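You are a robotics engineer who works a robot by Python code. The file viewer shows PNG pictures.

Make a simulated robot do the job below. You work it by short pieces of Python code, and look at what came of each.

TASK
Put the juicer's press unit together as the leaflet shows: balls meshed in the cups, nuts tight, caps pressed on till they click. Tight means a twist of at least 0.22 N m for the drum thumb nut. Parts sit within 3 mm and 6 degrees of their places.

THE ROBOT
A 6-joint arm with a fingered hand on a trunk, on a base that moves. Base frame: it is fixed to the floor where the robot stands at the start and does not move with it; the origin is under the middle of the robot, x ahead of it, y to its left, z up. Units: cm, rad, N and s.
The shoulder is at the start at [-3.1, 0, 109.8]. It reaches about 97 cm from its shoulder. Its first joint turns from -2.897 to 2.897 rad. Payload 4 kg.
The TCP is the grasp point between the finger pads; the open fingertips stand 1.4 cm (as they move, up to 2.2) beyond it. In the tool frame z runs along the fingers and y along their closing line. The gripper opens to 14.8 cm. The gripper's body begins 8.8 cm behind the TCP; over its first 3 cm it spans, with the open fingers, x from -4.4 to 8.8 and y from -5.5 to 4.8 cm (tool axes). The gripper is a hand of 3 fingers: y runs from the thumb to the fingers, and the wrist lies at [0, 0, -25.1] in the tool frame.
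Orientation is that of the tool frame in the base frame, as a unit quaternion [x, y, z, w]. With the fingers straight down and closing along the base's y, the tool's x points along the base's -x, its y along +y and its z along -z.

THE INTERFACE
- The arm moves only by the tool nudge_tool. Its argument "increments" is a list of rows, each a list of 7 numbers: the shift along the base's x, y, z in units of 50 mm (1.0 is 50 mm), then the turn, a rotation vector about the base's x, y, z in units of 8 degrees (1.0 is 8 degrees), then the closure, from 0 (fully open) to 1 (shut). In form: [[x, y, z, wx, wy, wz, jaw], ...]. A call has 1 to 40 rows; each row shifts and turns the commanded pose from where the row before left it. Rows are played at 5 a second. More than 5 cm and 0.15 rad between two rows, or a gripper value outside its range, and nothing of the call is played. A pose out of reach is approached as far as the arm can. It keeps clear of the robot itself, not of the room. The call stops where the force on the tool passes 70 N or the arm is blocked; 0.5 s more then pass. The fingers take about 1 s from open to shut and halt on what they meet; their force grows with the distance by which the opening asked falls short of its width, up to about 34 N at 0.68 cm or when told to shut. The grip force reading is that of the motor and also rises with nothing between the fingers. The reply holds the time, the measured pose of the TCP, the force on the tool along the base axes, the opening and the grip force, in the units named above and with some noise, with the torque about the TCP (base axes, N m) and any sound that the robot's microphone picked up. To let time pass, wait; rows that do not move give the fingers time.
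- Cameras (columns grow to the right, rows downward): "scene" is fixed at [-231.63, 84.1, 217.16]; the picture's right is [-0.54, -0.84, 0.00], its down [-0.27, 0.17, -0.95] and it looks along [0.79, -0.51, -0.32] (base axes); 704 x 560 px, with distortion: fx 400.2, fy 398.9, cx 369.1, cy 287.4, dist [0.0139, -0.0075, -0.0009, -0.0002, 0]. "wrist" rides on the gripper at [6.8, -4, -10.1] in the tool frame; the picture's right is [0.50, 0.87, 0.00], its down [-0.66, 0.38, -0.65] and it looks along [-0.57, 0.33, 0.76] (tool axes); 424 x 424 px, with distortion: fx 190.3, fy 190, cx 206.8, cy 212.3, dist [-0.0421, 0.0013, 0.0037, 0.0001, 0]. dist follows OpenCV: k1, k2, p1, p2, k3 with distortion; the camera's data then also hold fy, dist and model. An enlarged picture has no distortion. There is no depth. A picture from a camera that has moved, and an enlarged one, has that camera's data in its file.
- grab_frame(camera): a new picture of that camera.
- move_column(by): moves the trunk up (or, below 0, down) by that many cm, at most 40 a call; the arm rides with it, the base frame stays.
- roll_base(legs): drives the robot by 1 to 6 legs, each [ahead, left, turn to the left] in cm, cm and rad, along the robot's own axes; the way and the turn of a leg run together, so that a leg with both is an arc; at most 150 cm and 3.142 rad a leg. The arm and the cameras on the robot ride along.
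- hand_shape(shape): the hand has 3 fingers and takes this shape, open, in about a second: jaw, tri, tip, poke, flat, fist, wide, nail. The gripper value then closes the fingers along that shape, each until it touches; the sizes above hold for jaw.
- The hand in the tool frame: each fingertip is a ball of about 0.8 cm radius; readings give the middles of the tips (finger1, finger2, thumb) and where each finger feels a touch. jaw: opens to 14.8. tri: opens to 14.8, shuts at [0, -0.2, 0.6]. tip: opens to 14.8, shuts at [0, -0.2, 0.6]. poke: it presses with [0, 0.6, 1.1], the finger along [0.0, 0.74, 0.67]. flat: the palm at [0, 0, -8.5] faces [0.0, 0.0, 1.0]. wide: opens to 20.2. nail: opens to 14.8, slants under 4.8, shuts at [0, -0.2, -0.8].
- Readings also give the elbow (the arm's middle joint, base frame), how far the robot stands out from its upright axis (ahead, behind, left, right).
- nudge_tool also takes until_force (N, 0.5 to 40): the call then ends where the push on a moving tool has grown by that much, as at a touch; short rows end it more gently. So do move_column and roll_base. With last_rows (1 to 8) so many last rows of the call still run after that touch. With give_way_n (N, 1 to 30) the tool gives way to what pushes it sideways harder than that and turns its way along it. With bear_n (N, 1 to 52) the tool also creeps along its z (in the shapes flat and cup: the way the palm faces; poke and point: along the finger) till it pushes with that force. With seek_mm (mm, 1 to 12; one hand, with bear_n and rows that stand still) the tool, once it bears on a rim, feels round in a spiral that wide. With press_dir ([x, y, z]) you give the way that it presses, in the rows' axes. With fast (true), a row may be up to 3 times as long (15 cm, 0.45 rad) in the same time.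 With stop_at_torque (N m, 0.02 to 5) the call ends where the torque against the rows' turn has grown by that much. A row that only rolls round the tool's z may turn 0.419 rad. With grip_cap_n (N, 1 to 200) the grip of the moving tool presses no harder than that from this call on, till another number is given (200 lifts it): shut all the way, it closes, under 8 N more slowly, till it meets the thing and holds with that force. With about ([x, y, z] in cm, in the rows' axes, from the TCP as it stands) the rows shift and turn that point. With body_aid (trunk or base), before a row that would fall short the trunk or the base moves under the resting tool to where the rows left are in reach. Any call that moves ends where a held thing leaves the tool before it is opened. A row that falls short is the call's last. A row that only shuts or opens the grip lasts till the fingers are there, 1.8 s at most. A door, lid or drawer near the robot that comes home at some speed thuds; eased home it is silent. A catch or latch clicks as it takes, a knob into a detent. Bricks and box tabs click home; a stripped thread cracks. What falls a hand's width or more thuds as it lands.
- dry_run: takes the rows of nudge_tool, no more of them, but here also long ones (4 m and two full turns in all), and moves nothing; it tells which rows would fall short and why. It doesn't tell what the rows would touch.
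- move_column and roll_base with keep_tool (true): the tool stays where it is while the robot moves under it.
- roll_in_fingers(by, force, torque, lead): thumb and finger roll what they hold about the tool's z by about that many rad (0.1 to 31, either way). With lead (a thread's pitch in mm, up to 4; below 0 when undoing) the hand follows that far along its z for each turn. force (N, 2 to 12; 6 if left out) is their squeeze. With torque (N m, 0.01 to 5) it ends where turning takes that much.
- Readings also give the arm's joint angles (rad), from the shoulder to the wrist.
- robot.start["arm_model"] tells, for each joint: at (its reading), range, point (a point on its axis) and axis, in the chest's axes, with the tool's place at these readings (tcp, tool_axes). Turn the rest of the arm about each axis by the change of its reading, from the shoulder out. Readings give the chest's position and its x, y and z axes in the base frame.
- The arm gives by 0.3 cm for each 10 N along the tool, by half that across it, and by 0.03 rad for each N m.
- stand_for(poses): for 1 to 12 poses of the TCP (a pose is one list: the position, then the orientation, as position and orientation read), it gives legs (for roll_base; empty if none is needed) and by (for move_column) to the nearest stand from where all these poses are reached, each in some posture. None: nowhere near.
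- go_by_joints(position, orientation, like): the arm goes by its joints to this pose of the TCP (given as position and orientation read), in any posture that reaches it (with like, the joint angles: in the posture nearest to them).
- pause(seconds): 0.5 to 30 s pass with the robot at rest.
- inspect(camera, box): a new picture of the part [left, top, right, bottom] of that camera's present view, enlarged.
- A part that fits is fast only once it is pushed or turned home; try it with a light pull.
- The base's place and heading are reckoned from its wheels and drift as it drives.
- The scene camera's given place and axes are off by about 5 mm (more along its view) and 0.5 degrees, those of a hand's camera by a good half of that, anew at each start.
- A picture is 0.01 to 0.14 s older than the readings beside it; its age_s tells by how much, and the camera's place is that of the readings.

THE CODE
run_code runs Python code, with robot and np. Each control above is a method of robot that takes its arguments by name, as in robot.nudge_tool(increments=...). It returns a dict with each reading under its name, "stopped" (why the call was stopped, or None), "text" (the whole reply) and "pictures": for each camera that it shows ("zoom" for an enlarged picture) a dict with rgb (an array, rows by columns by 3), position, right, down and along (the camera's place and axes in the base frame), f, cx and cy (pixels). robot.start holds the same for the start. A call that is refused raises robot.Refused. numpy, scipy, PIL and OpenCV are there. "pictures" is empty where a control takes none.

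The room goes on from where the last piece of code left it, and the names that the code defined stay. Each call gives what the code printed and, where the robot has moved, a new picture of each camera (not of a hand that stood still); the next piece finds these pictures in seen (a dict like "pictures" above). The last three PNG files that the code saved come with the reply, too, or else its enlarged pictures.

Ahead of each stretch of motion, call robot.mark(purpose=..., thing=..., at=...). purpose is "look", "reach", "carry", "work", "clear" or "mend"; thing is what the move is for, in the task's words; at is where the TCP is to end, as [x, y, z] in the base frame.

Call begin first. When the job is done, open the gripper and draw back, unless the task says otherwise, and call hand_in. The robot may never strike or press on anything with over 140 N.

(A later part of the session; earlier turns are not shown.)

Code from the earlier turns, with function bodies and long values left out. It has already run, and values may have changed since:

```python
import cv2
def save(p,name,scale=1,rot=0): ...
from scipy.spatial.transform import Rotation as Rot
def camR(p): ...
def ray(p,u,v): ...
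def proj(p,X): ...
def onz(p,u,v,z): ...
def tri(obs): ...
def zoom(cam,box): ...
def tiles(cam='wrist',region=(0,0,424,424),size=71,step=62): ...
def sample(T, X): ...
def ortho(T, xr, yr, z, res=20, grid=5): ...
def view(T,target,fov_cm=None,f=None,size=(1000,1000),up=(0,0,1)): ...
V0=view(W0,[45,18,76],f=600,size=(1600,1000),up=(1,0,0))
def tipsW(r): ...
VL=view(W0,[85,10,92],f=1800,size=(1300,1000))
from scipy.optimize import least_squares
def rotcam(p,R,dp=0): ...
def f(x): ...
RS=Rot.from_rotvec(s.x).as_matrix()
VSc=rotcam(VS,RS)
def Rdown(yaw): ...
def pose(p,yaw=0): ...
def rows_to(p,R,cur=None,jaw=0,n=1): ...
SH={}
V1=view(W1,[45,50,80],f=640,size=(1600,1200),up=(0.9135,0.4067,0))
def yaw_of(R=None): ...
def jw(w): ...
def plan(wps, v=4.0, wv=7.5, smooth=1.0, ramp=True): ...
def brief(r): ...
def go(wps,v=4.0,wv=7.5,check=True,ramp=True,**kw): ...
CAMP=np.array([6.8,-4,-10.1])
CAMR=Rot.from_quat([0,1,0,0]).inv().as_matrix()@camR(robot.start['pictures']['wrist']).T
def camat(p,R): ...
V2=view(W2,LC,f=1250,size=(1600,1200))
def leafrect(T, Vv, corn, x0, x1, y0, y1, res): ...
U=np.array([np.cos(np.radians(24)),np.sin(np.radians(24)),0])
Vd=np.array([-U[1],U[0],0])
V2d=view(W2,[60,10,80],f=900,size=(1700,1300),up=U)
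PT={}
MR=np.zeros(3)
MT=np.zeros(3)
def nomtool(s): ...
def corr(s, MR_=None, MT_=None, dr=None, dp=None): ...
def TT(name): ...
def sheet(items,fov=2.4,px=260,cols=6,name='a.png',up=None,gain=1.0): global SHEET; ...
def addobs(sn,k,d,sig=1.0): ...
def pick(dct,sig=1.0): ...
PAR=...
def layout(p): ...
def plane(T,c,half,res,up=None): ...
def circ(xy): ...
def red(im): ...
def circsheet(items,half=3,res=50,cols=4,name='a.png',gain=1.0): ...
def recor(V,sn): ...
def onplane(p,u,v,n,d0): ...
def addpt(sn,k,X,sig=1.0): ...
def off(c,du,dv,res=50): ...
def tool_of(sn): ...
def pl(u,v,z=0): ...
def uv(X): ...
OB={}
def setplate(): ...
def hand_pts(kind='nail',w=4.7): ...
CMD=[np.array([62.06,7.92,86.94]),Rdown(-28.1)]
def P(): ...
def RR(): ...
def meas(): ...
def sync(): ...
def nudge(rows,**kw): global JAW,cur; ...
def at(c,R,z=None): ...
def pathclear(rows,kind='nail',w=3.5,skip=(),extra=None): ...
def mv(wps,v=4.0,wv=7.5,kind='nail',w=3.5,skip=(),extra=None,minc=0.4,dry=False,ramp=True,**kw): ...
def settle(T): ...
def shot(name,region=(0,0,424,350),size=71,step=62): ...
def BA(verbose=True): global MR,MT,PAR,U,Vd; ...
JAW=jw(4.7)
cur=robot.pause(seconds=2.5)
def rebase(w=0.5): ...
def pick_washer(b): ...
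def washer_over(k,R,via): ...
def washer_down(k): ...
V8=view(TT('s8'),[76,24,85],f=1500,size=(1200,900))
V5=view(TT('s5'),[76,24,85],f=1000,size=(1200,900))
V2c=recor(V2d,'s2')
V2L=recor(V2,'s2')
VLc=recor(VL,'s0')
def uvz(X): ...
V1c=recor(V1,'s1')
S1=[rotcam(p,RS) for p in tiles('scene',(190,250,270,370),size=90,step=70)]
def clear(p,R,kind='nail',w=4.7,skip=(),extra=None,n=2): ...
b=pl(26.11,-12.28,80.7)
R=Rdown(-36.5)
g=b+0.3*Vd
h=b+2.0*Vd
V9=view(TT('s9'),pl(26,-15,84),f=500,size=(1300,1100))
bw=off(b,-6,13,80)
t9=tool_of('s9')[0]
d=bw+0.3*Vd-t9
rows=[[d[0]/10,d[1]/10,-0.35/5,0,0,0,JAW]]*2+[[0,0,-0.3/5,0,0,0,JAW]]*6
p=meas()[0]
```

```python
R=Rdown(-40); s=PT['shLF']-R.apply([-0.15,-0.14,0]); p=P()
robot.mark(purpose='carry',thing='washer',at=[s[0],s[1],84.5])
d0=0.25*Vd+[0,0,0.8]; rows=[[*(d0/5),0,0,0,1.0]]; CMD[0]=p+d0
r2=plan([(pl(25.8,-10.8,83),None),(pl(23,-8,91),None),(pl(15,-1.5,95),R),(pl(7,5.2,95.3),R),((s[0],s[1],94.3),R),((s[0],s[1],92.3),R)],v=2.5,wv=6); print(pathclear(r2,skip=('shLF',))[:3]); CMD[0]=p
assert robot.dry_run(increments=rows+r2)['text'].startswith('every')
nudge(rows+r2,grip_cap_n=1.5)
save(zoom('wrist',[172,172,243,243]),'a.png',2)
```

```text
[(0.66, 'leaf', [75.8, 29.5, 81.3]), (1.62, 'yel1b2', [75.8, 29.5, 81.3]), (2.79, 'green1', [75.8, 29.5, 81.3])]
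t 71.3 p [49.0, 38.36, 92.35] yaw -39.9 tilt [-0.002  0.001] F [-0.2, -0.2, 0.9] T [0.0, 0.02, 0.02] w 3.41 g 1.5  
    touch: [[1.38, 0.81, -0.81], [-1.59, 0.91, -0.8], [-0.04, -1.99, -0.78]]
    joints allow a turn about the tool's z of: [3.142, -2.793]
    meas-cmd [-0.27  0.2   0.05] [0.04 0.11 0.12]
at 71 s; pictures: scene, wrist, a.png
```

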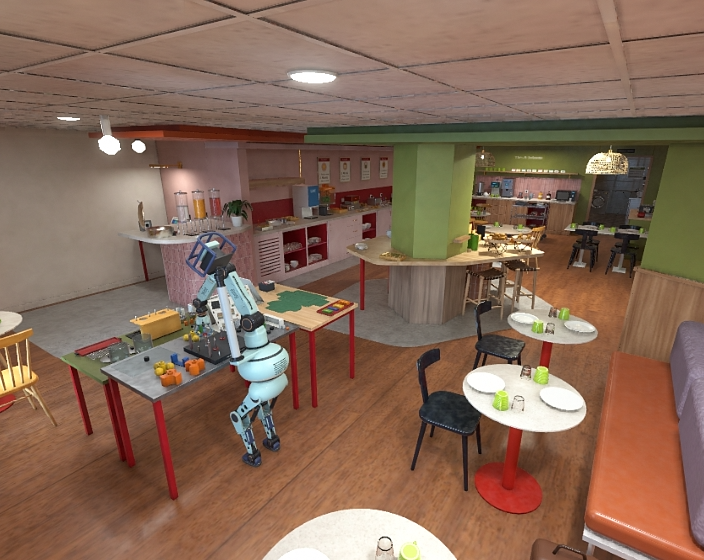

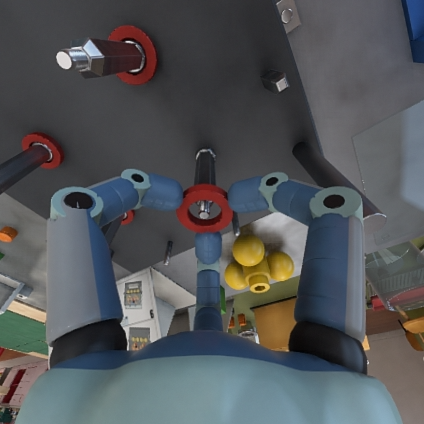

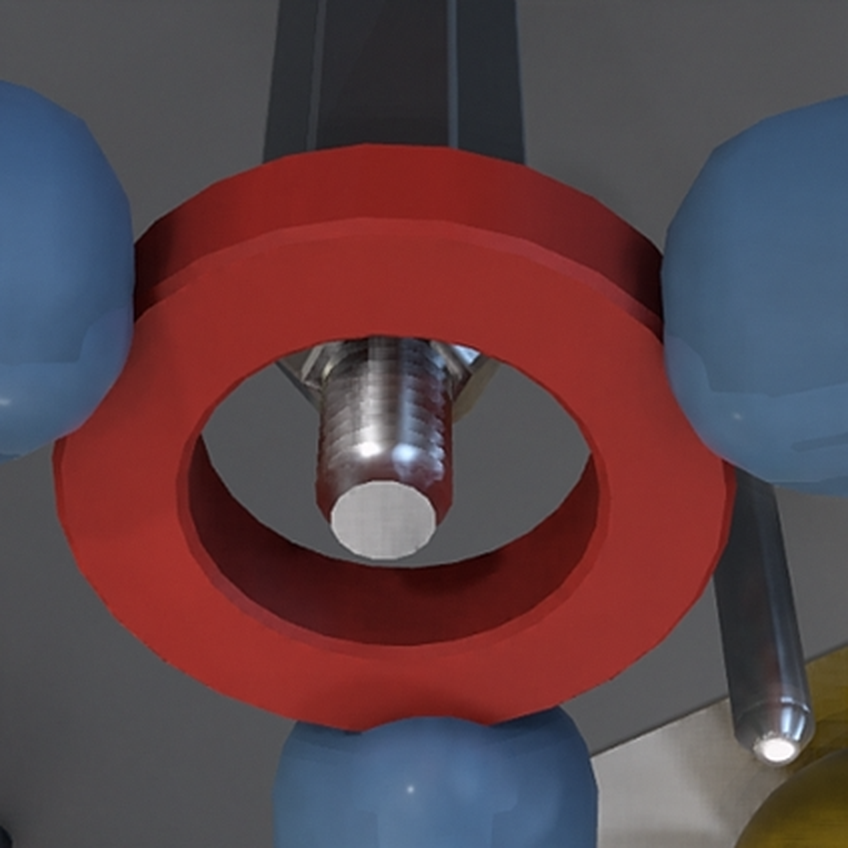

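```python
shot('s10',(0,0,424,335))
p=P()+[0.24,-0.10,0]
mv([((p[0],p[1],91.6),None),((p[0],p[1],84.5),None)],v=1.6,skip=('shLF',))
robot.mark(purpose='clear',thing='washer',at=[p[0],p[1],95])
nudge([[0,0,0,0,0,0,jw(4.7)]])
save(zoom('wrist',[160,140,255,235]),'a.png',1.2)
sheet([('s10',k) for k in('shLF','shLN','pinFR','pinFL','sqL','boltL','postLF','shRF')],cols=4,name='b.png')
V1c=recor(V1,'s1');V0c=recor(V0,'s0')
for nm,ob in [('or1 hole',[(V1c,622,863),(VSc,505,530)]),('or2 hole',[(V0c,9,860),(VSc,343,581)]),('yel2 hole',[(V1c,469,627),(VSc,294,505)])]:
    X,e=tri(ob); print(nm,X.round(2),uvz(X),np.round(e,2))
```

```text
clear [(1.35, 'plate', [49.5, 38.1, 84.5]), (2.62, 'pinFL', [49.5, 38.1, 84.5]), (2.83, 'sqL', [49.5, 38.1, 84.5])] rows 7
t 73.1 p [49.3, 38.1, 84.59] yaw -39.9 tilt [-0.002  0.001] F [0.6, -0.4, 0.7] T [-0.01, 0.06, -0.01] w 3.41 g 1.3  
    touch: [[1.34, 0.8, -0.69], [-1.62, 0.89, -0.72], [0.0, -2.0, -0.83]]
    joints allow a turn about the tool's z of: [3.142, -2.793]
    meas-cmd [-0.21  0.04  0.09] [0.04 0.11 0.12]
t 74.1 p [49.3, 38.1, 84.62] yaw -39.9 tilt [-0.002  0.001] F [-0.2, 0.1, -0.2] T [-0.01, -0.02, -0.01] w 4.78 g 0.1  
    mean force: [-0.01, 0.17, -0.13]
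    joints allow a turn about the tool's z of: [3.142, -2.793]
    meas-cmd [-0.21  0.04  0.12] [0.04 0.11 0.12]
or1 hole [23.62 51.03 87.55] [-13.24  29.03  87.55] [0.09 0.09]
or2 hole [17.01 66.22 87.46] [-13.25  45.59  87.46] [0.06 0.06]
yel2 hole [32.58 69.01 87.55] [ 2.14 41.95 87.55] [0.14 0.14]
at 74 s; pictures: scene, wrist, a.png, b.png
```

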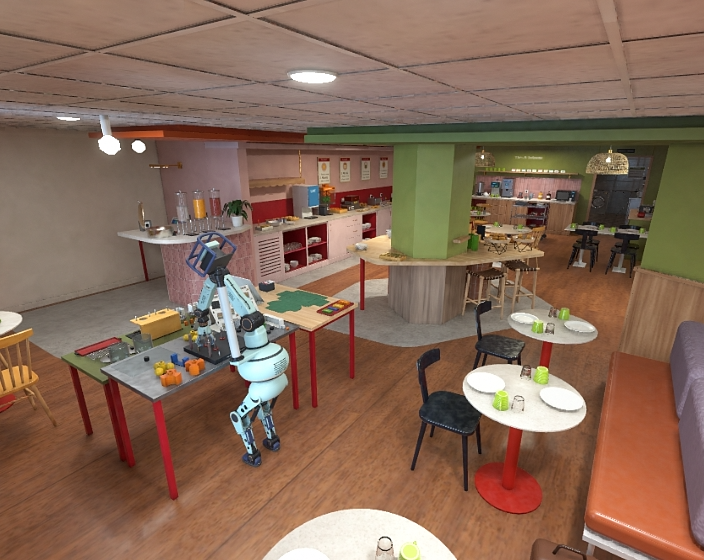

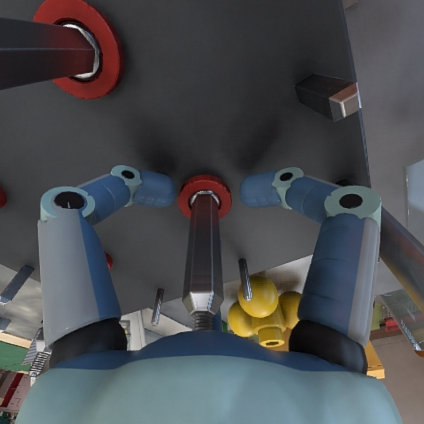

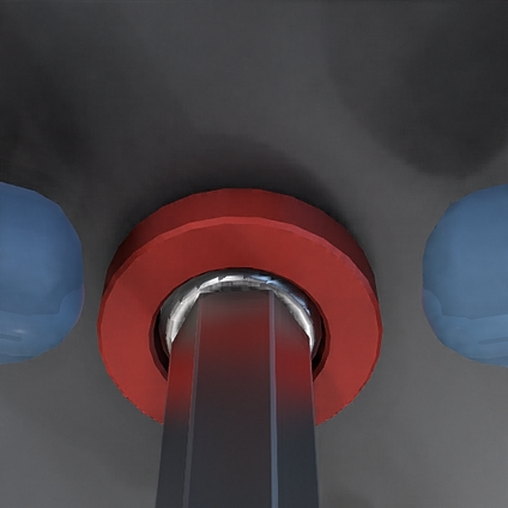

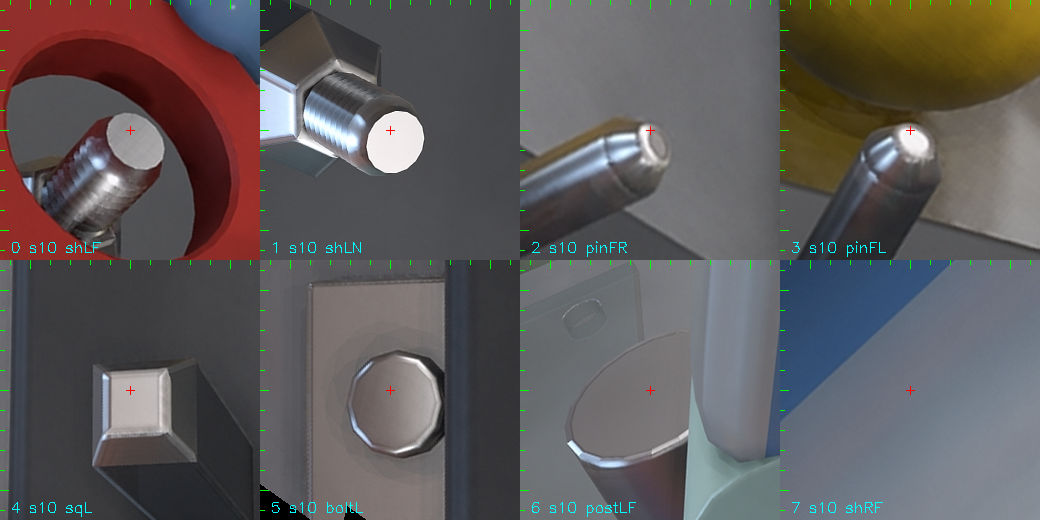

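```python
pick({0:(135,142),1:(395,142),2:(655,147),3:(914,141),4:(137,401),5:(395,402)})
BA(); CMD[0]=CMD[0]+[-0.2,0.05,0.08]
V1c=recor(V1,'s1');V0c=recor(V0,'s0')
DR={'or1':onz(V1c,622,863,87.5),'or2':onz(V0c,9,860,87.5),'yel2':onz(V1c,469,627,87.5),'yel1':onz(V1c,1002,301,87.5)}
print(DR)
circsheet([('s1',DR['or1'],(1.0,1.6,6)),('s0',DR['or2'],(1.0,1.6,6)),('s1',DR['yel2'],(1.0,1.6,6)),('s1',DR['yel1'],(1.0,1.6,6))],half=9,res=40,cols=2)
```

```text
MR deg [ 0.3  -0.09  0.28] [0.05 0.04 0.1 ] MT [ 0.371 -0.083 -0.096] [0.059 0.054 0.064] rms 0.02 worst [(0.049, ('s0', 'postLF')), (0.061, ('s0', 'pinFL')), (0.068, ('s0', 'postRF'))]
x0,y0,th 47.313 29.688 23.52 [0.058 0.058 0.002]
{'x0': 47.31, 'y0': 29.69, 'th': 0.41, 'us': 5.1, 'vs': 6.81, 'zs': 92.91, 'upF': 13.73, 'vpF': 5.5, 'zpF': 87.38, 'usq': 2.21, 'vsq': 15.02, 'zsq': 87.38, 'uoF': 9.95, 'uoN': -11.1, 'vo': 15.52, 'zo': 94.55, 'zop': 96.38, 'ub': -0.59, 'vb': 18.74, 'zb': 80.53, 'upN': -15.11, 'vpN': 11.32, 'zpN': 86.56}
{0: array([-0.14 , -0.11 , -0.007]), 1: array([0., 0., 0.])}
s0 [-0.    -0.     0.022] [ 0.02 -0.01 -0.  ] pri [0.04 0.   0.04] [0. 0. 0.]
s1 [-0.025 -0.04   0.011] [0.03 0.   0.  ] pri [0.01 0.04 0.04] [ 0.04 -0.07  0.03]
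s10 [ 0.046 -0.006 -0.033] [ 0.   -0.    0.03] pri [0.01 0.1  0.04] [ 0.01 -0.04 -0.01]
s2 [-0.071  0.017 -0.008] [ 0.04  0.04 -0.04] pri [ 0.08 -0.06  0.05] [-0.04  0.01  0.  ]
s3 [ 0.085 -0.028 -0.062] [-0.01 -0.01 -0.03] pri [0.03 0.04 0.07] [-0.02  0.    0.01]
s4 [0.059 0.042 0.057] [ 0.   -0.01  0.02] pri [0.06 0.05 0.05] [-0.06 -0.02 -0.01]
s5 [-0.038  0.001  0.031] [-0.07  0.01  0.01] pri [ 0.02 -0.05  0.01] [-0.03  0.03  0.03]
s7 [0.037 0.058 0.07 ] [0.   0.02 0.  ] pri [ 0.    0.07 -0.05] [ 0.01 -0.06  0.02]
s8 [-0.093 -0.045 -0.084] [-0.    0.05 -0.01] pri [0.04 0.08 0.01] [-0.03  0.02 -0.01]
{'or1': array([23.56047567, 50.95439886, 87.5       ]), 'or2': array([16.95557293, 66.06965206, 87.5       ]), 'yel2': array([32.48952095, 68.8851698 , 87.5       ]), 'yel1': array([70.822366  , 42.91221667, 87.5       ])}
at 74 s; pictures: a.png
```

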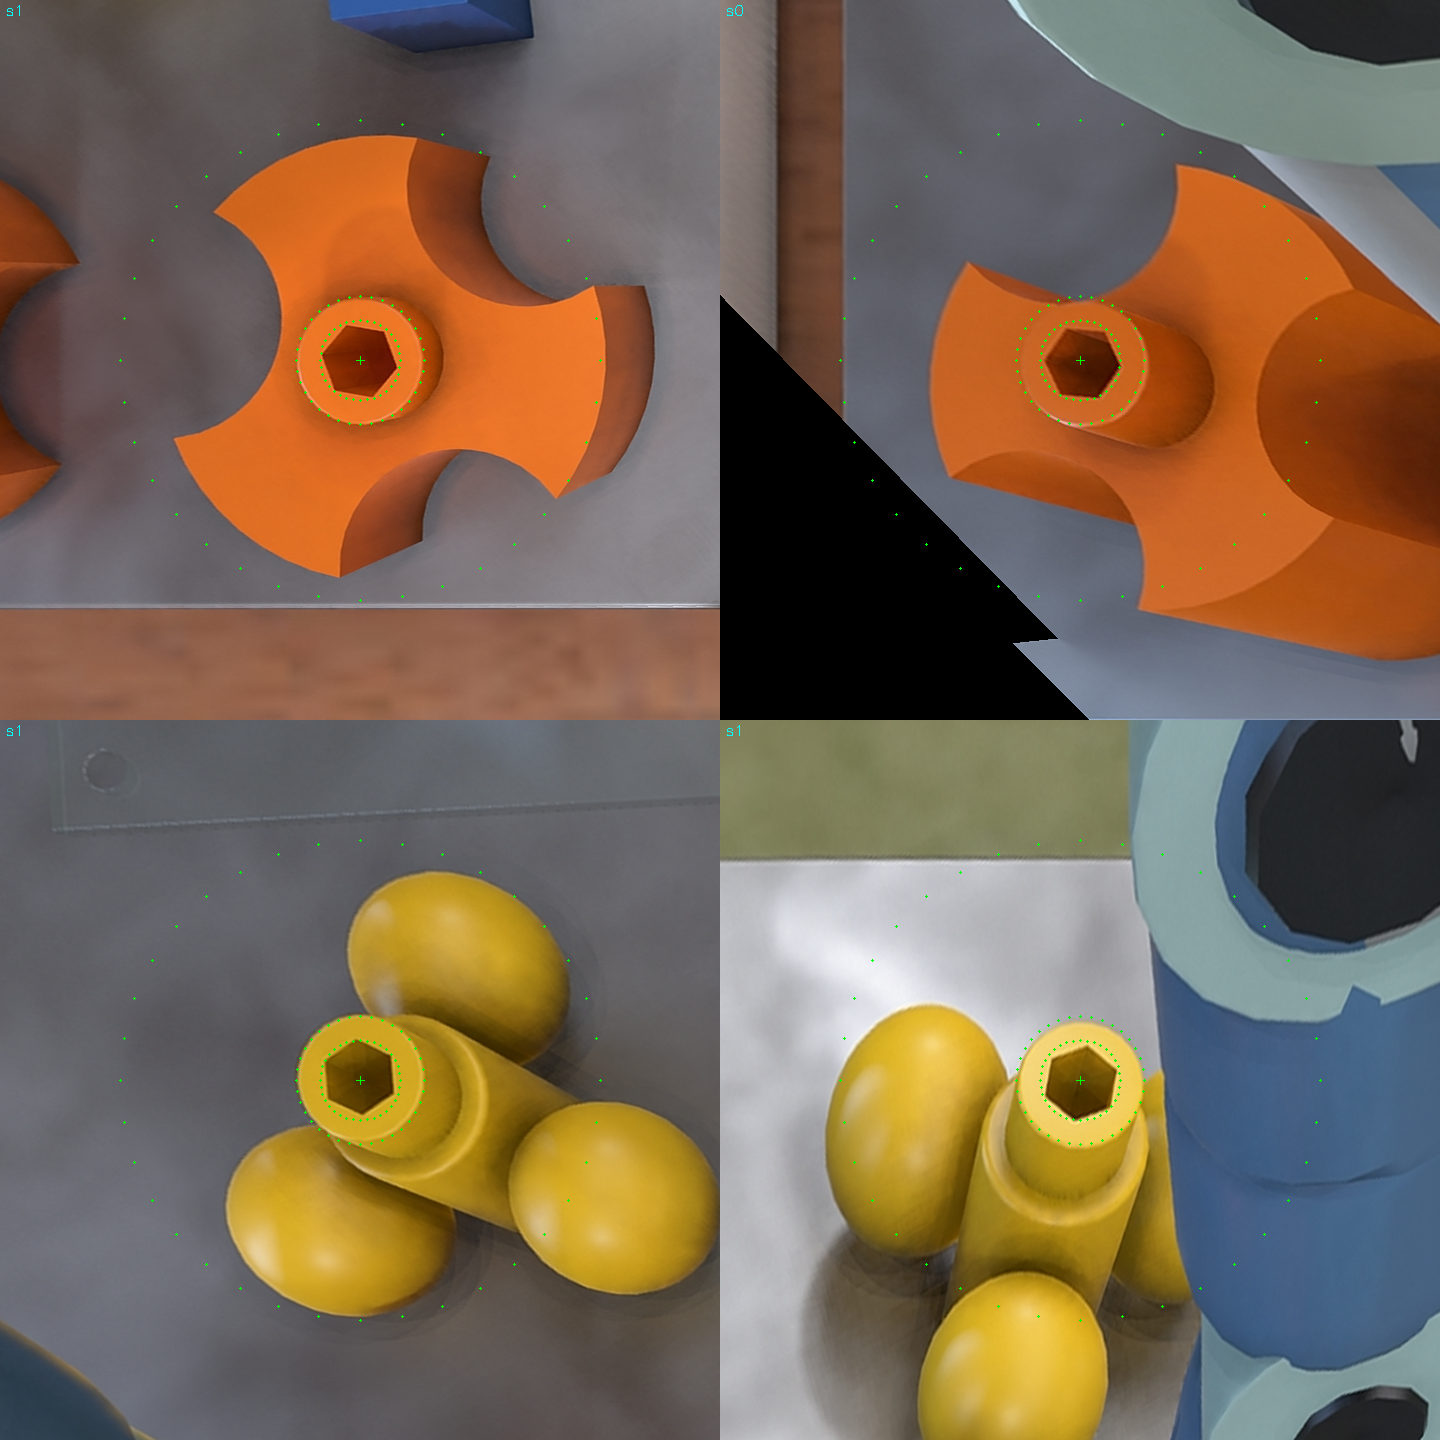

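```python
for k in('or1','or2'): OB[k]=(*DR[k][:2],5.8,86.1); OB[k+'h']=(*DR[k][:2],1.6,87.5)
OB['yel2']=(*DR['yel2'][:2],2.2,87.5); OB['yel2b']=(*DR['yel2'][:2],7,85.4)
OB['blue']=(37.6,57.9,np.radians(31),6.8,2.0,86)
c=DR['or1']; R=Rdown(15.5); p=P()
robot.mark(purpose='reach',thing='cup drum',at=[c[0],c[1],86.2])
mv([((p[0],p[1],94.0),None),((46,40.5,97),Rdown(-32)),((31,49,97.5),Rdown(5)),((c[0]+0.5,c[1],94),R),((c[0],c[1],89.5),R)],v=4,w=4.7,skip=('shLF',))
shot('s11',(0,0,424,335))
circsheet([('s11',DR['or1'],(1.0,1.6)),('s11',DR['or1']-[0,0,1.5],(1.6,5.7))],half=7,res=55,cols=2)
circsheet([('s11',DR['or2'],(1.0,1.6)),('s11',DR['yel2'],(1.0,1.6)),('s1',[*PT['shLF'][:2],90.8],(0.9,)),('s1',[*PT['shLN'][:2],90.8],(0.9,)),('s2',[*PT['shRF'][:2],90.8],(0.9,)),('s2',[*PT['shRN'][:2],90.8],(0.9,))],half=2,res=90,cols=3,name='b.png')
```

```text
clear [(2.26, 'or1h', [23.6, 51.0, 89.5]), (2.44, 'plate', [49.3, 38.1, 85.6]), (2.84, 'sqL', [49.3, 38.1, 85.6])] rows 13
t 77.2 p [23.54, 51.06, 89.46] yaw 15.5 tilt [ 0.001 -0.006] F [0.4, 0.3, -0.2] T [-0.03, 0.0, -0.04] w 4.83 g 0.0  
    joints allow a turn about the tool's z of: [3.142, -2.618]
    meas-cmd [-0.02  0.11 -0.04] [-0.34 -0.05  0.01]
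at 77 s; pictures: scene, wrist, a.png, b.png
```

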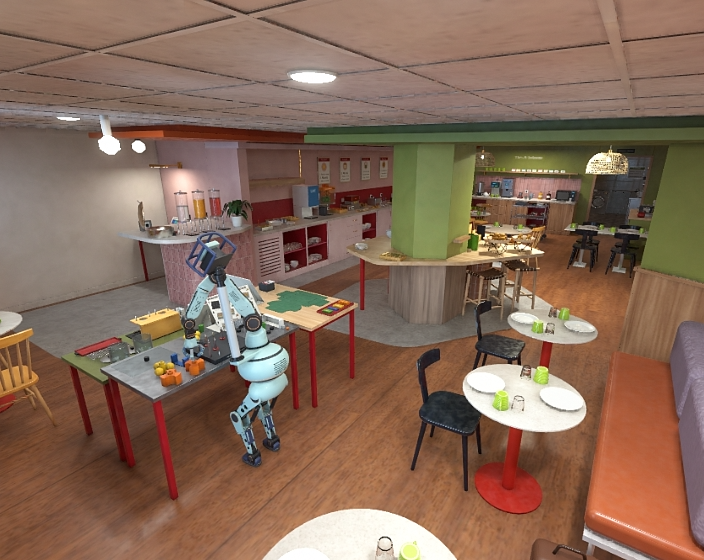

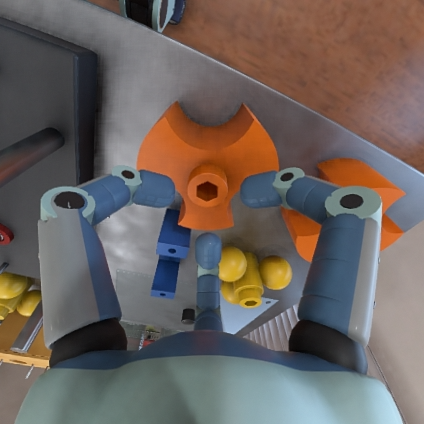

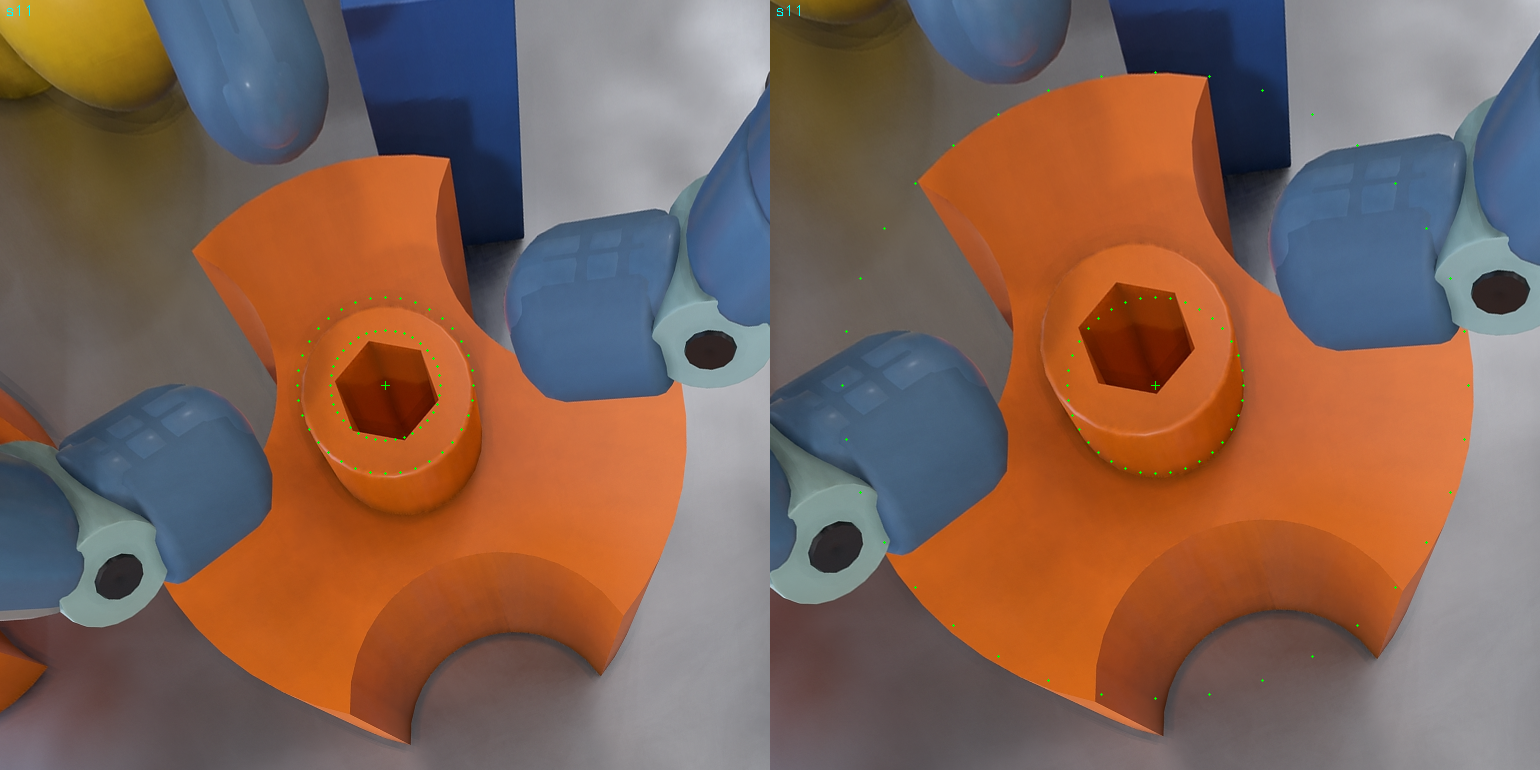

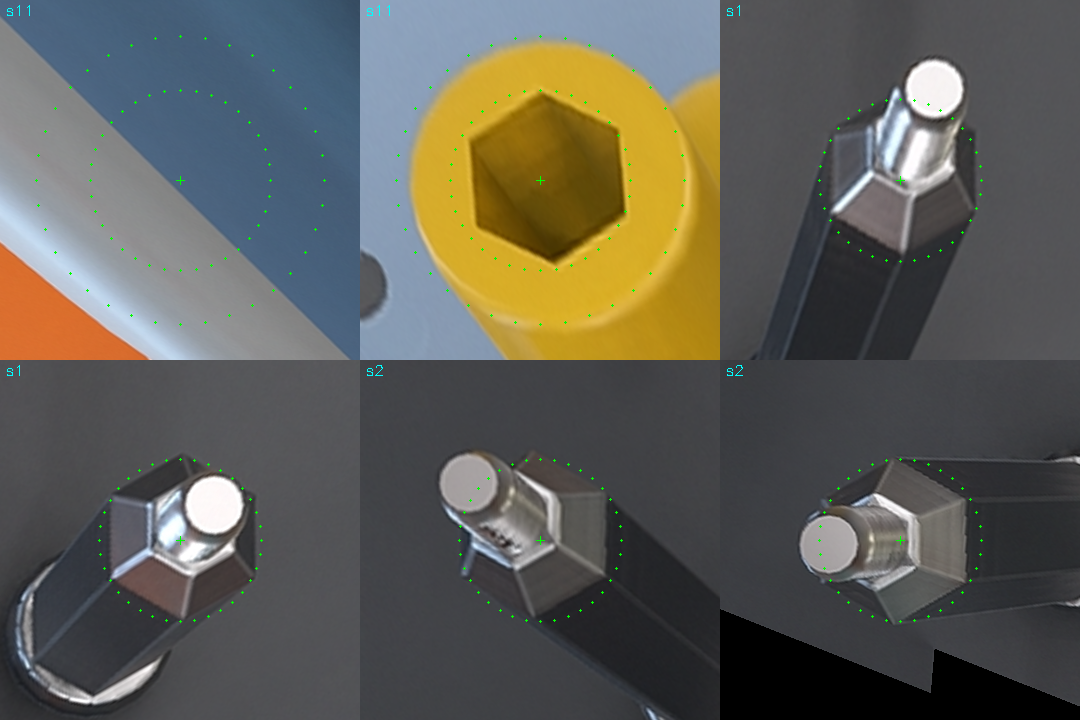

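```python
c=off(DR['or1'],3,4,55); t=tool_of('s11')[0]; t[2]=(t[2]+meas()[0][2]+P()[2])/3; d=np.r_[c[:2],86.15]-t; print(d)
mv([(P()+d,None,jw(4.2))],v=1.5,w=4.7,skip=('or1','or1h'))
nudge([[0,0,0,0,0,0,1.0]],grip_cap_n=14); print(cur['fingertips'])
save(zoom('wrist',[120,100,300,280]),'a.png',2)
```

```text
[ 0.1017028  -0.00750633 -3.29389844]
clear [(3.62, 'blue', [23.7, 50.9, 86.2]), (5.72, 'postLN', [23.7, 50.9, 86.4]), (7.51, 'plate', [23.7, 50.9, 86.2])] rows 4
t 78.5 p [23.69, 50.88, 86.06] yaw 15.4 tilt [ 0.001 -0.006] F [-0.8, -0.4, 0.4] T [0.0, 0.02, -0.03] w 4.16 g 0.1  
    joints allow a turn about the tool's z of: [3.142, -2.793]
    meas-cmd [ 0.03 -0.07 -0.15] [-0.34 -0.05 -0.1 ]
t 79.6 p [23.67, 50.89, 86.02] yaw 15.4 tilt [ 0.001 -0.006] F [0.2, 1.1, 1.1] T [0.03, 0.0, 0.03] w 3.03 g 10.2  
    mean force: [-0.27, 0.26, -0.06]
    touch: [[1.49, 0.81, -0.86], [-1.44, 0.64, -0.93], [0.08, -1.65, -0.93]]
    joints allow a turn about the tool's z of: [3.142, -2.793]
    meas-cmd [ 0.01 -0.06 -0.19] [-0.34 -0.05 -0.1 ]
[[1.94, 1.09, -0.91], [-1.87, 0.96, -0.91], [0.06, -2.29, -0.86]]
at 80 s; pictures: scene, wrist, a.png
```

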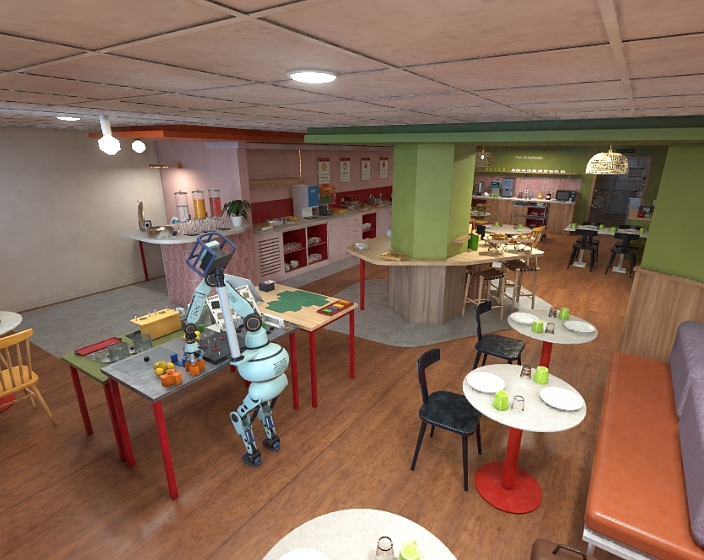

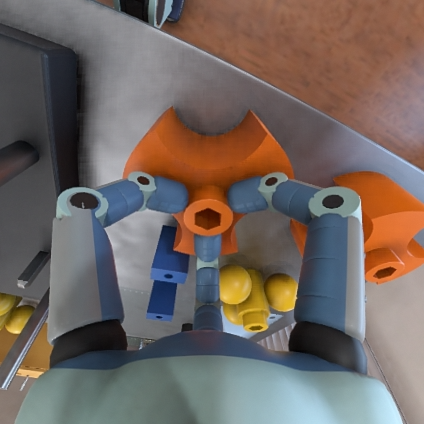

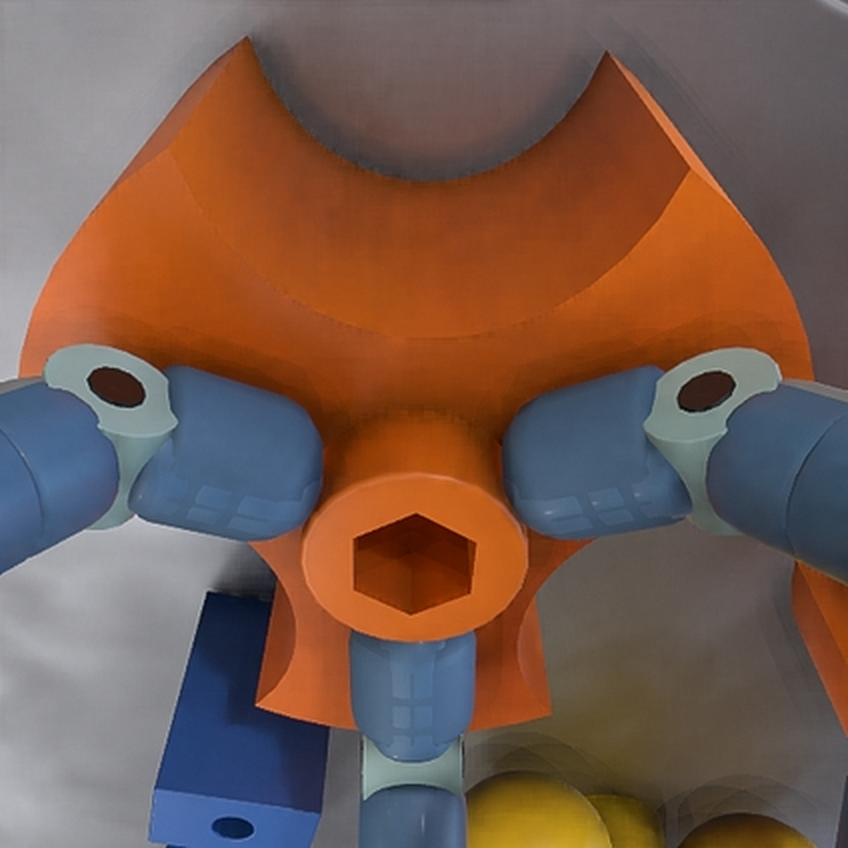

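```python
shot('g1',[(100,85,320,290),(300,160,424,300)])
def toolcam(p):
    # camera of a wrist picture expressed in the tool frame
    M=Rot.from_rotvec(MR).as_matrix()@CAMR
    return dict(p,position=CAMP+MT,right=M[:,0],down=M[:,1],along=M[:,2])
def TTtool(sn): return [toolcam(p) for p in SH[sn]['T']]
def handview(sn,target=(0,0,1),f=1000,size=(1000,1000)): return view(TTtool(sn),target,f=f,size=size,up=(0,0,-1))
def drumpts(r=5.7,z0=0,z1=6): return np.array([[r*np.cos(a)*0.85,r*np.sin(a)*0.85,z,0.9] for a in np.radians(np.arange(0,360,20)) for z in(z0+0.9,(z0+z1)/2,z1-0.9)])
for k in('or1','or1h'): OB.pop(k)
p=P(); p[2]=86.05; CMD[0]=p
s=PT['shRF']; R=Rdown(15.4-19.5)
robot.mark(purpose='carry',thing='cup drum',at=[s[0],s[1],90])
nudge([[0,0,0.2,0,0,0,1.0]]*2); print(cur['fingertips'])
assert cur['grip_width']>2.8
mv([((p[0],p[1],97),None),((p[0]+2.5,p[1]-1.5,103.5),Rdown(13)),((36,40,103.8),Rdown(5)),((s[0]-3,s[1]+2.5,101.5),R),((s[0],s[1],99.8),R)],v=3,wv=5,extra=drumpts())
shot('s12',(0,0,424,300))
H0=handview('g1');H1=handview('s12'); save(np.hstack([H0['rgb'],H1['rgb']]),'a.png')
sheet([('s12',k) for k in('shLF','shLN','shRN','pinFR','pinFL','sqR','postRN','postRF','pinNR','boltR','sqL','postLF')],cols=6,name='b.png')
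```

```text
t 80.5 p [23.63, 50.99, 88.03] yaw 15.4 tilt [ 0.001 -0.006] F [-0.3, 0.2, -3.0] T [-0.05, 0.0, 0.02] w 2.9 g 14.4  
    touch: [[1.46, 0.86, -0.87], [-1.42, 0.63, -0.83], [0.19, -1.82, -0.85]]
    joints allow a turn about the tool's z of: [3.142, -2.618]
    meas-cmd [-0.03  0.04 -0.02] [-0.34 -0.05 -0.1 ]
[[1.94, 1.09, -0.91], [-1.82, 1.02, -0.86], [0.06, -2.29, -0.86]]
clear [(1.28, 'postLN', [31.3, 44.5, 103.7]), (2.29, 'shRF', [52.6, 27.3, 101.0]), (3.0, 'blue', [23.7, 50.9, 88.8])] rows 20
t 84.9 p [54.52, 25.57, 99.86] yaw -3.8 tilt [ 0.002 -0.006] F [0.7, 0.4, -3.4] T [0.0, 0.0, -0.03] w 2.79 g 14.3  
    touch: [[1.3, 0.93, -0.57], [-1.51, 0.5, -0.5], [0.35, -1.74, -0.55]]
    joints allow a turn about the tool's z of: [4.189, -1.745]
    meas-cmd [-0.19  0.09  0.06] [-0.35 -0.1   0.32]
at 85 s; pictures: scene, wrist, a.png, b.png
```

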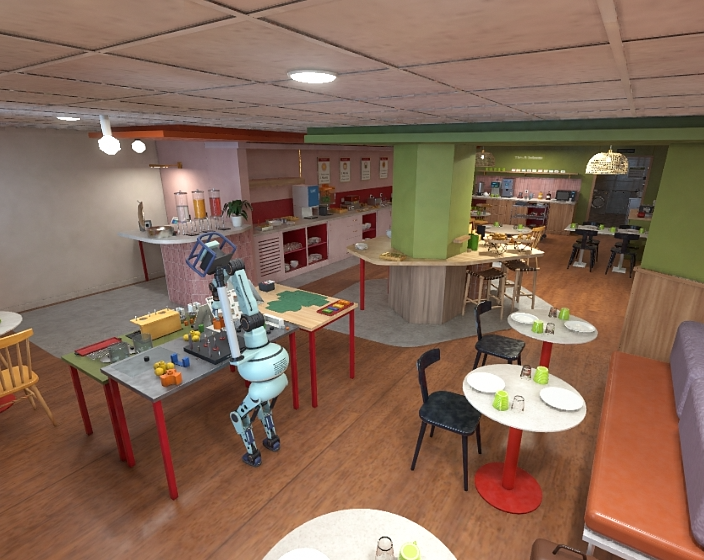

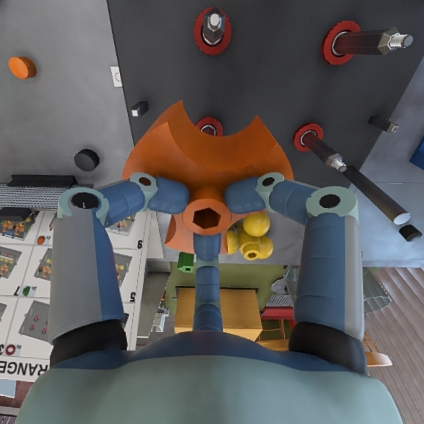

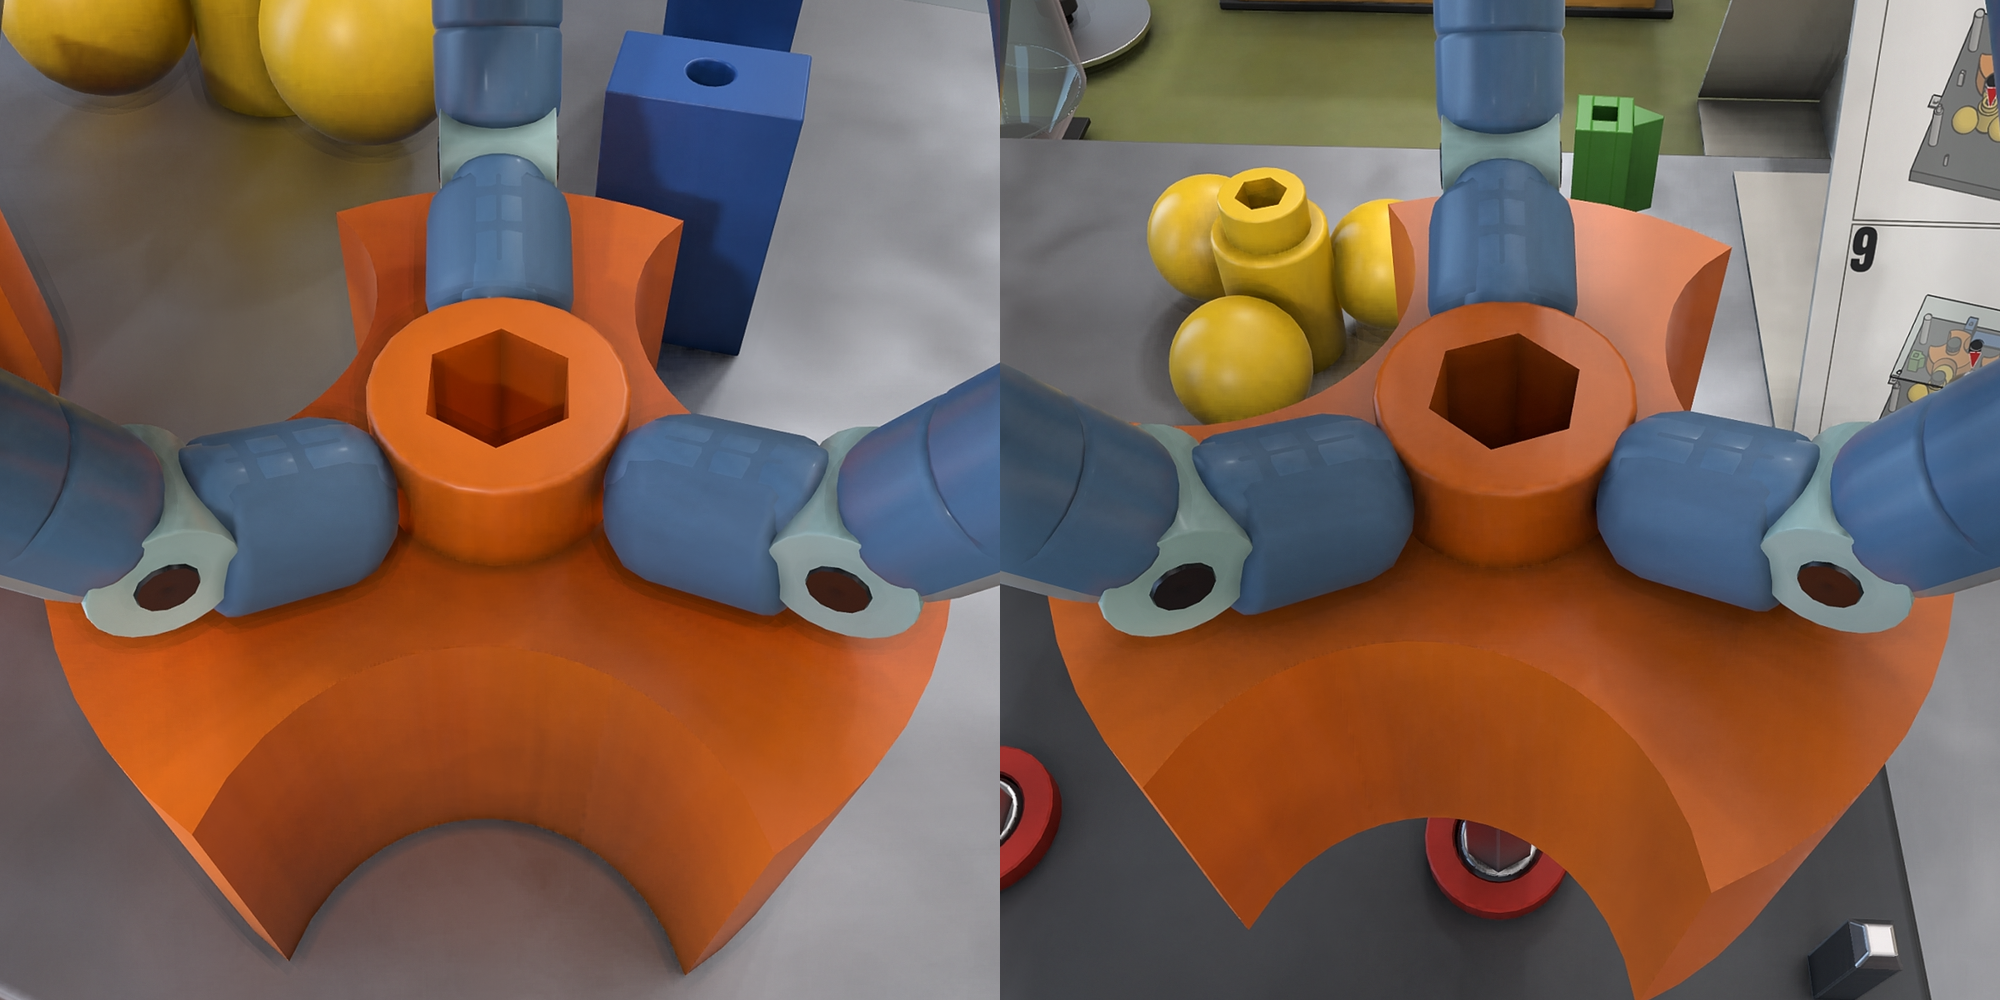

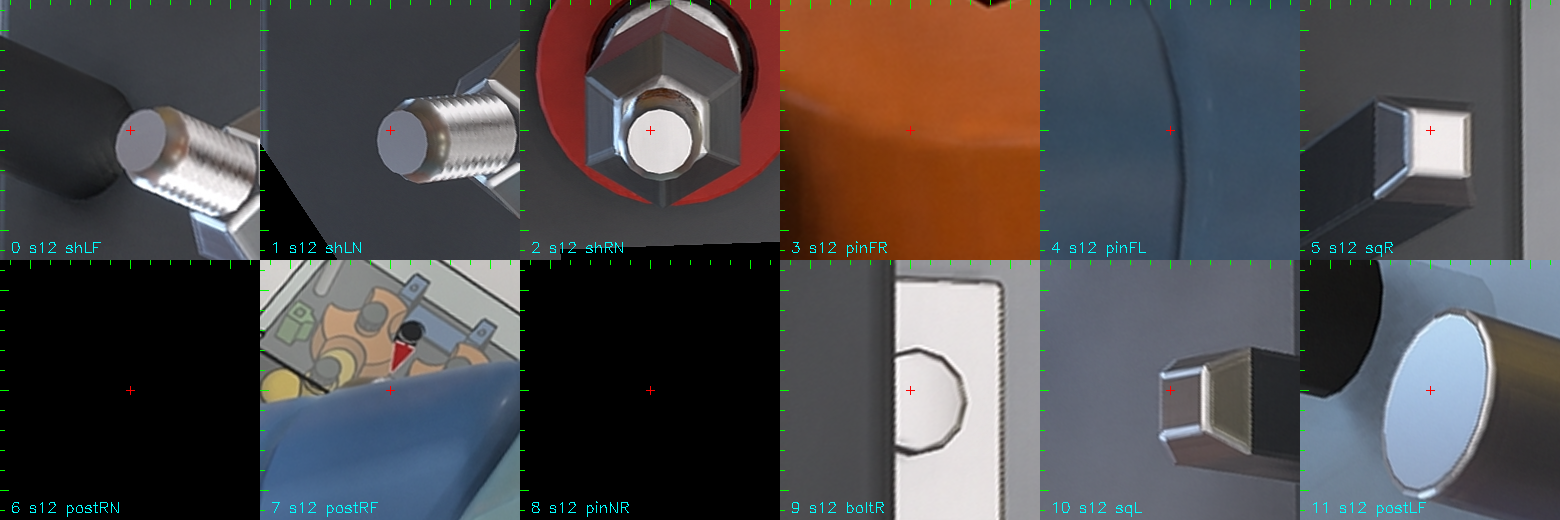

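```python
pick({0:(141,143),1:(403,142),2:(659.5,142),5:(1438,144),10:(1183,402),11:(1437,403)}); pick({9:(913,402)},2)
BA(False)
def subpix(im,pts,w=6):
    g=cv2.cvtColor(im,cv2.COLOR_RGB2GRAY).astype(np.float32); q=np.float32(pts).reshape(-1,1,2).copy()
    cv2.cornerSubPix(g,q,(w,w),(-1,-1),(3,40,0.01)); q=q.reshape(-1,2)
    return np.where(np.linalg.norm(q-pts,axis=1,keepdims=True)<5,q,pts)
def cupmodel(R=5.72,ha=30.6,hb=6.0,ht=7.48,rh=0.965):
    # part frame: z up from the bottom, +x toward the lobe facing away from the camera
    c=lambda r,a,z:[r*np.cos(np.radians(a)),r*np.sin(np.radians(a)),z]
    M={'bL':c(R,180-ha,0),'bR':c(R,180+ha,0),'tL':c(R,180-ha,hb),'tR':c(R,180+ha,hb),'fL':c(R,60-ha,hb),'fR':c(R,-60+ha,hb)}
    for i in range(6): M['h%d'%i]=c(rh,-60*i,ht)
    return M
R_PT=Rot.from_matrix(np.array([[-np.cos(np.pi/6),np.sin(np.pi/6),0],[np.sin(np.pi/6),np.cos(np.pi/6),0],[0,0,-1]]).T)  # nominal part->tool
def fitpose(V,M,obs,x0=None,R0=None,t0=(0,0,6),wts=None,ref=True):
    R0=R0 or R_PT; ks=list(obs); q=np.array([obs[k] for k in ks],float)
    if ref: q=subpix(V['rgb'],q)
    X=np.array([M[k] for k in ks],float); w=np.array([(wts or {}).get(k,1) for k in ks])
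    f=lambda x:((proj(V,(R0*Rot.from_rotvec(x[:3])).apply(X)+x[3:])-q)*w[:,None]).ravel()
    s=least_squares(f,np.r_[0,0,0,t0]); sd=np.sqrt(np.diag(np.linalg.inv(s.jac.T@s.jac)))*max(1,np.sqrt(np.mean(s.fun**2)))
    print('rot deg',np.degrees(s.x[:3]).round(2),np.degrees(sd[:3]).round(2),'t',s.x[3:].round(3),sd[3:].round(3),'res',dict(zip(ks,s.fun.reshape(-1,2).round(1).tolist())))
    return R0*Rot.from_rotvec(s.x[:3]),s.x[3:]
H0=handview('g1',size=(1000,1100));H1=handview('s12',size=(1000,1100))
sh=lambda d:{k:(u,v+50) for k,(u,v) in d.items()}
o0=sh(dict(bL=(289,960),bR=(687,974),tL=(193,833),tR=(772,853),fL=(337,213),fR=(683,221),h0=(501,329),h1=(568,358),h2=(568,418),h3=(497,447),h4=(426,414),h5=(432,356)))
o1=sh(dict(bL=(249,928),bR=(639,1007),tL=(145,785),tR=(711,890),fL=(389,205),fR=(731,248),h0=(519,333),h1=(579,369),h2=(570,428),h3=(491,449),h4=(429,407),h5=(447,351)))
CM=cupmodel()
G0=fitpose(H0,CM,o0); G1=fitpose(H1,CM,o1)
def partworld(sn,G):
    p,M=tool_of(sn); Rw=Rot.from_matrix(M)*G[0]; t=p+M@G[1]
    x=Rw.apply([1,0,0]); print(sn,'tool',p.round(2),'part origin',t.round(3),'uv',uv(t).round(3),'az(plate) %.2f'%np.degrees(np.arctan2(x@Vd,x@U)),'axis tilt deg (U,V)',np.degrees([Rw.apply([0,0,1])@U,Rw.apply([0,0,1])@Vd]).round(2)); return t,Rw
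partworld('g1',G0); partworld('s12',G1); print(PT['shRF'],P())
```

```text
MR deg [ 0.3  -0.07  0.32] [0.04 0.04 0.09] MT [ 0.333 -0.111 -0.094] [0.053 0.049 0.064] rms 0.02 worst [(0.037, ('s0', 'sqR')), (0.057, ('s0', 'pinFL')), (0.076, ('s0', 'postRF'))]
x0,y0,th 47.312 29.642 23.49 [0.052 0.052 0.002]
rot deg [ 0.28 -0.17 -2.19] [0.2  0.17 0.15] t [ 0.085 -0.028  6.005] [0.021 0.023 0.022] res {'bL': [3.2, 1.7], 'bR': [-5.1, 1.0], 'tL': [3.8, -0.5], 'tR': [-0.5, 0.7], 'fL': [-3.6, 1.3], 'fR': [5.6, 0.6], 'h0': [-0.9, -1.1], 'h1': [0.1, -1.3], 'h2': [1.0, -0.2], 'h3': [-0.6, -0.2], 'h4': [-1.6, -0.1], 'h5': [-1.7, -1.0]}
rot deg [  1.17   0.35 -10.09] [0.19 0.16 0.14] t [ 0.174 -0.035  6.035] [0.019 0.022 0.02 ] res {'bL': [1.7, 4.5], 'bR': [-4.1, 0.5], 'tL': [4.3, 0.4], 'tR': [-2.2, -1.2], 'fL': [-1.6, -1.7], 'fR': [4.3, 0.4], 'h0': [-0.7, -0.9], 'h1': [0.3, -1.1], 'h2': [0.8, 0.3], 'h3': [-0.0, 0.3], 'h4': [-1.2, 0.3], 'h5': [-1.5, -0.9]}
g1 tool [23.58 50.98 86.03] part origin [23.489 50.888 80.025] uv [-13.381  28.98 ] az(plate) 19.80 axis tilt deg (U,V) [0.21 0.  ]
s12 tool [54.63 25.49 99.83] part origin [54.462 25.443 93.8  ] uv [ 4.884 -6.701] az(plate) -7.48 axis tilt deg (U,V) [ 0.36 -0.92]
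[54.70157946 25.43337846 92.91083255] [54.71055453 25.48163518 99.8       ]
at 85 s; pictures: none, as the robot has not moved
```

```python
CM=cupmodel(ha=30.1)
G0=fitpose(H0,CM,o0); G1=fitpose(H1,CM,o1); partworld('g1',G0)
def goal(sn,G,t_goal,az=0):
    t,Rw=partworld(sn,G); p,M=tool_of(sn); dR=Rot.from_euler('z',PAR['th']+np.radians(az))*Rw.inv()
    pn=np.array(t_goal)+dR.apply(p-t); print('delta',(pn-p).round(2),np.degrees(dR.as_rotvec()).round(2))
    return P()+(pn-p),dR*RR()
s=PT['shRF']; pg,Rg=goal('s12',G1,[s[0],s[1],92.3])
mv([(pg+[0,0,0.9],Rg),(pg,Rg)],v=0.8,wv=4,skip=('shRF',))
shot('s13',[(100,85,320,290),(170,0,250,70),(330,0,424,180)])
H2=handview('s13',size=(1000,1100))
def overlay(V,M,G,name='a.png'):
    im=V['rgb'].copy()
    for k,x in M.items():
        q=proj(V,G[0].apply(x)+G[1]); cv2.circle(im,(int(round(q[0])),int(round(q[1]))),5,(0,255,0),1)
    save(im,name)
overlay(H2,CM,G1); print(cur['fingertips'])
sheet([('s13',k) for k in('shLF','shLN','shRN','sqR','sqL','postLF')],cols=6,name='b.png')
```

```text
rot deg [ 0.28 -0.1  -2.18] [0.34 0.29 0.25] t [ 0.082 -0.026  6.   ] [0.037 0.04  0.037] res {'bL': [5.7, 3.3], 'bR': [-7.8, 2.4], 'tL': [7.5, 0.9], 'tR': [-4.3, 1.7], 'fL': [-6.5, 1.9], 'fR': [8.4, 1.3], 'h0': [-0.9, -2.0], 'h1': [0.1, -2.2], 'h2': [1.1, -1.3], 'h3': [-0.6, -1.3], 'h4': [-1.5, -1.2], 'h5': [-1.6, -1.9]}
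rot deg [  1.21   0.41 -10.04] [0.33 0.28 0.24] t [ 0.172 -0.032  6.03 ] [0.034 0.039 0.035] res {'bL': [3.8, 6.5], 'bR': [-6.9, 1.2], 'tL': [7.7, 2.4], 'tR': [-6.0, -0.9], 'fL': [-4.7, -1.5], 'fR': [6.8, 1.3], 'h0': [-0.5, -1.8], 'h1': [0.5, -2.0], 'h2': [1.1, -0.7], 'h3': [0.3, -0.8], 'h4': [-0.9, -0.7], 'h5': [-1.3, -1.8]}
g1 tool [23.58 50.98 86.03] part origin [23.491 50.89  80.03 ] uv [-13.379  28.982] az(plate) 19.80 axis tilt deg (U,V) [0.27 0.02]
s12 tool [54.63 25.49 99.83] part origin [54.465 25.447 93.805] uv [ 4.888 -6.699] az(plate) -7.43 axis tilt deg (U,V) [ 0.41 -0.96]
delta [ 0.14  0.07 -1.5 ] [-0.66 -0.8   7.44]
clear [(6.93, 'postRF', [54.9, 25.6, 98.3]), (9.15, 'shRN', [54.9, 25.6, 98.3]), (11.05, 'shLF', [54.9, 25.6, 98.3])] rows 5
t 86.2 p [54.92, 25.63, 98.33] yaw 3.3 tilt [ 0.014 -0.012] F [0.6, -0.2, -4.1] T [-0.01, 0.03, -0.02] w 2.79 g 14.2  
    touch: [[1.32, 0.89, -0.57], [-1.46, 0.47, -0.5], [0.29, -1.7, -0.63]]
    joints allow a turn about the tool's z of: [4.363, -1.571]
    meas-cmd [0.07 0.08 0.03] [-0.05  0.02 -0.02]
[[1.85, 0.94, -0.88], [-1.82, 1.02, -0.86], [0.01, -2.27, -0.9]]
at 86 s; pictures: scene, wrist, a.png, b.png
```

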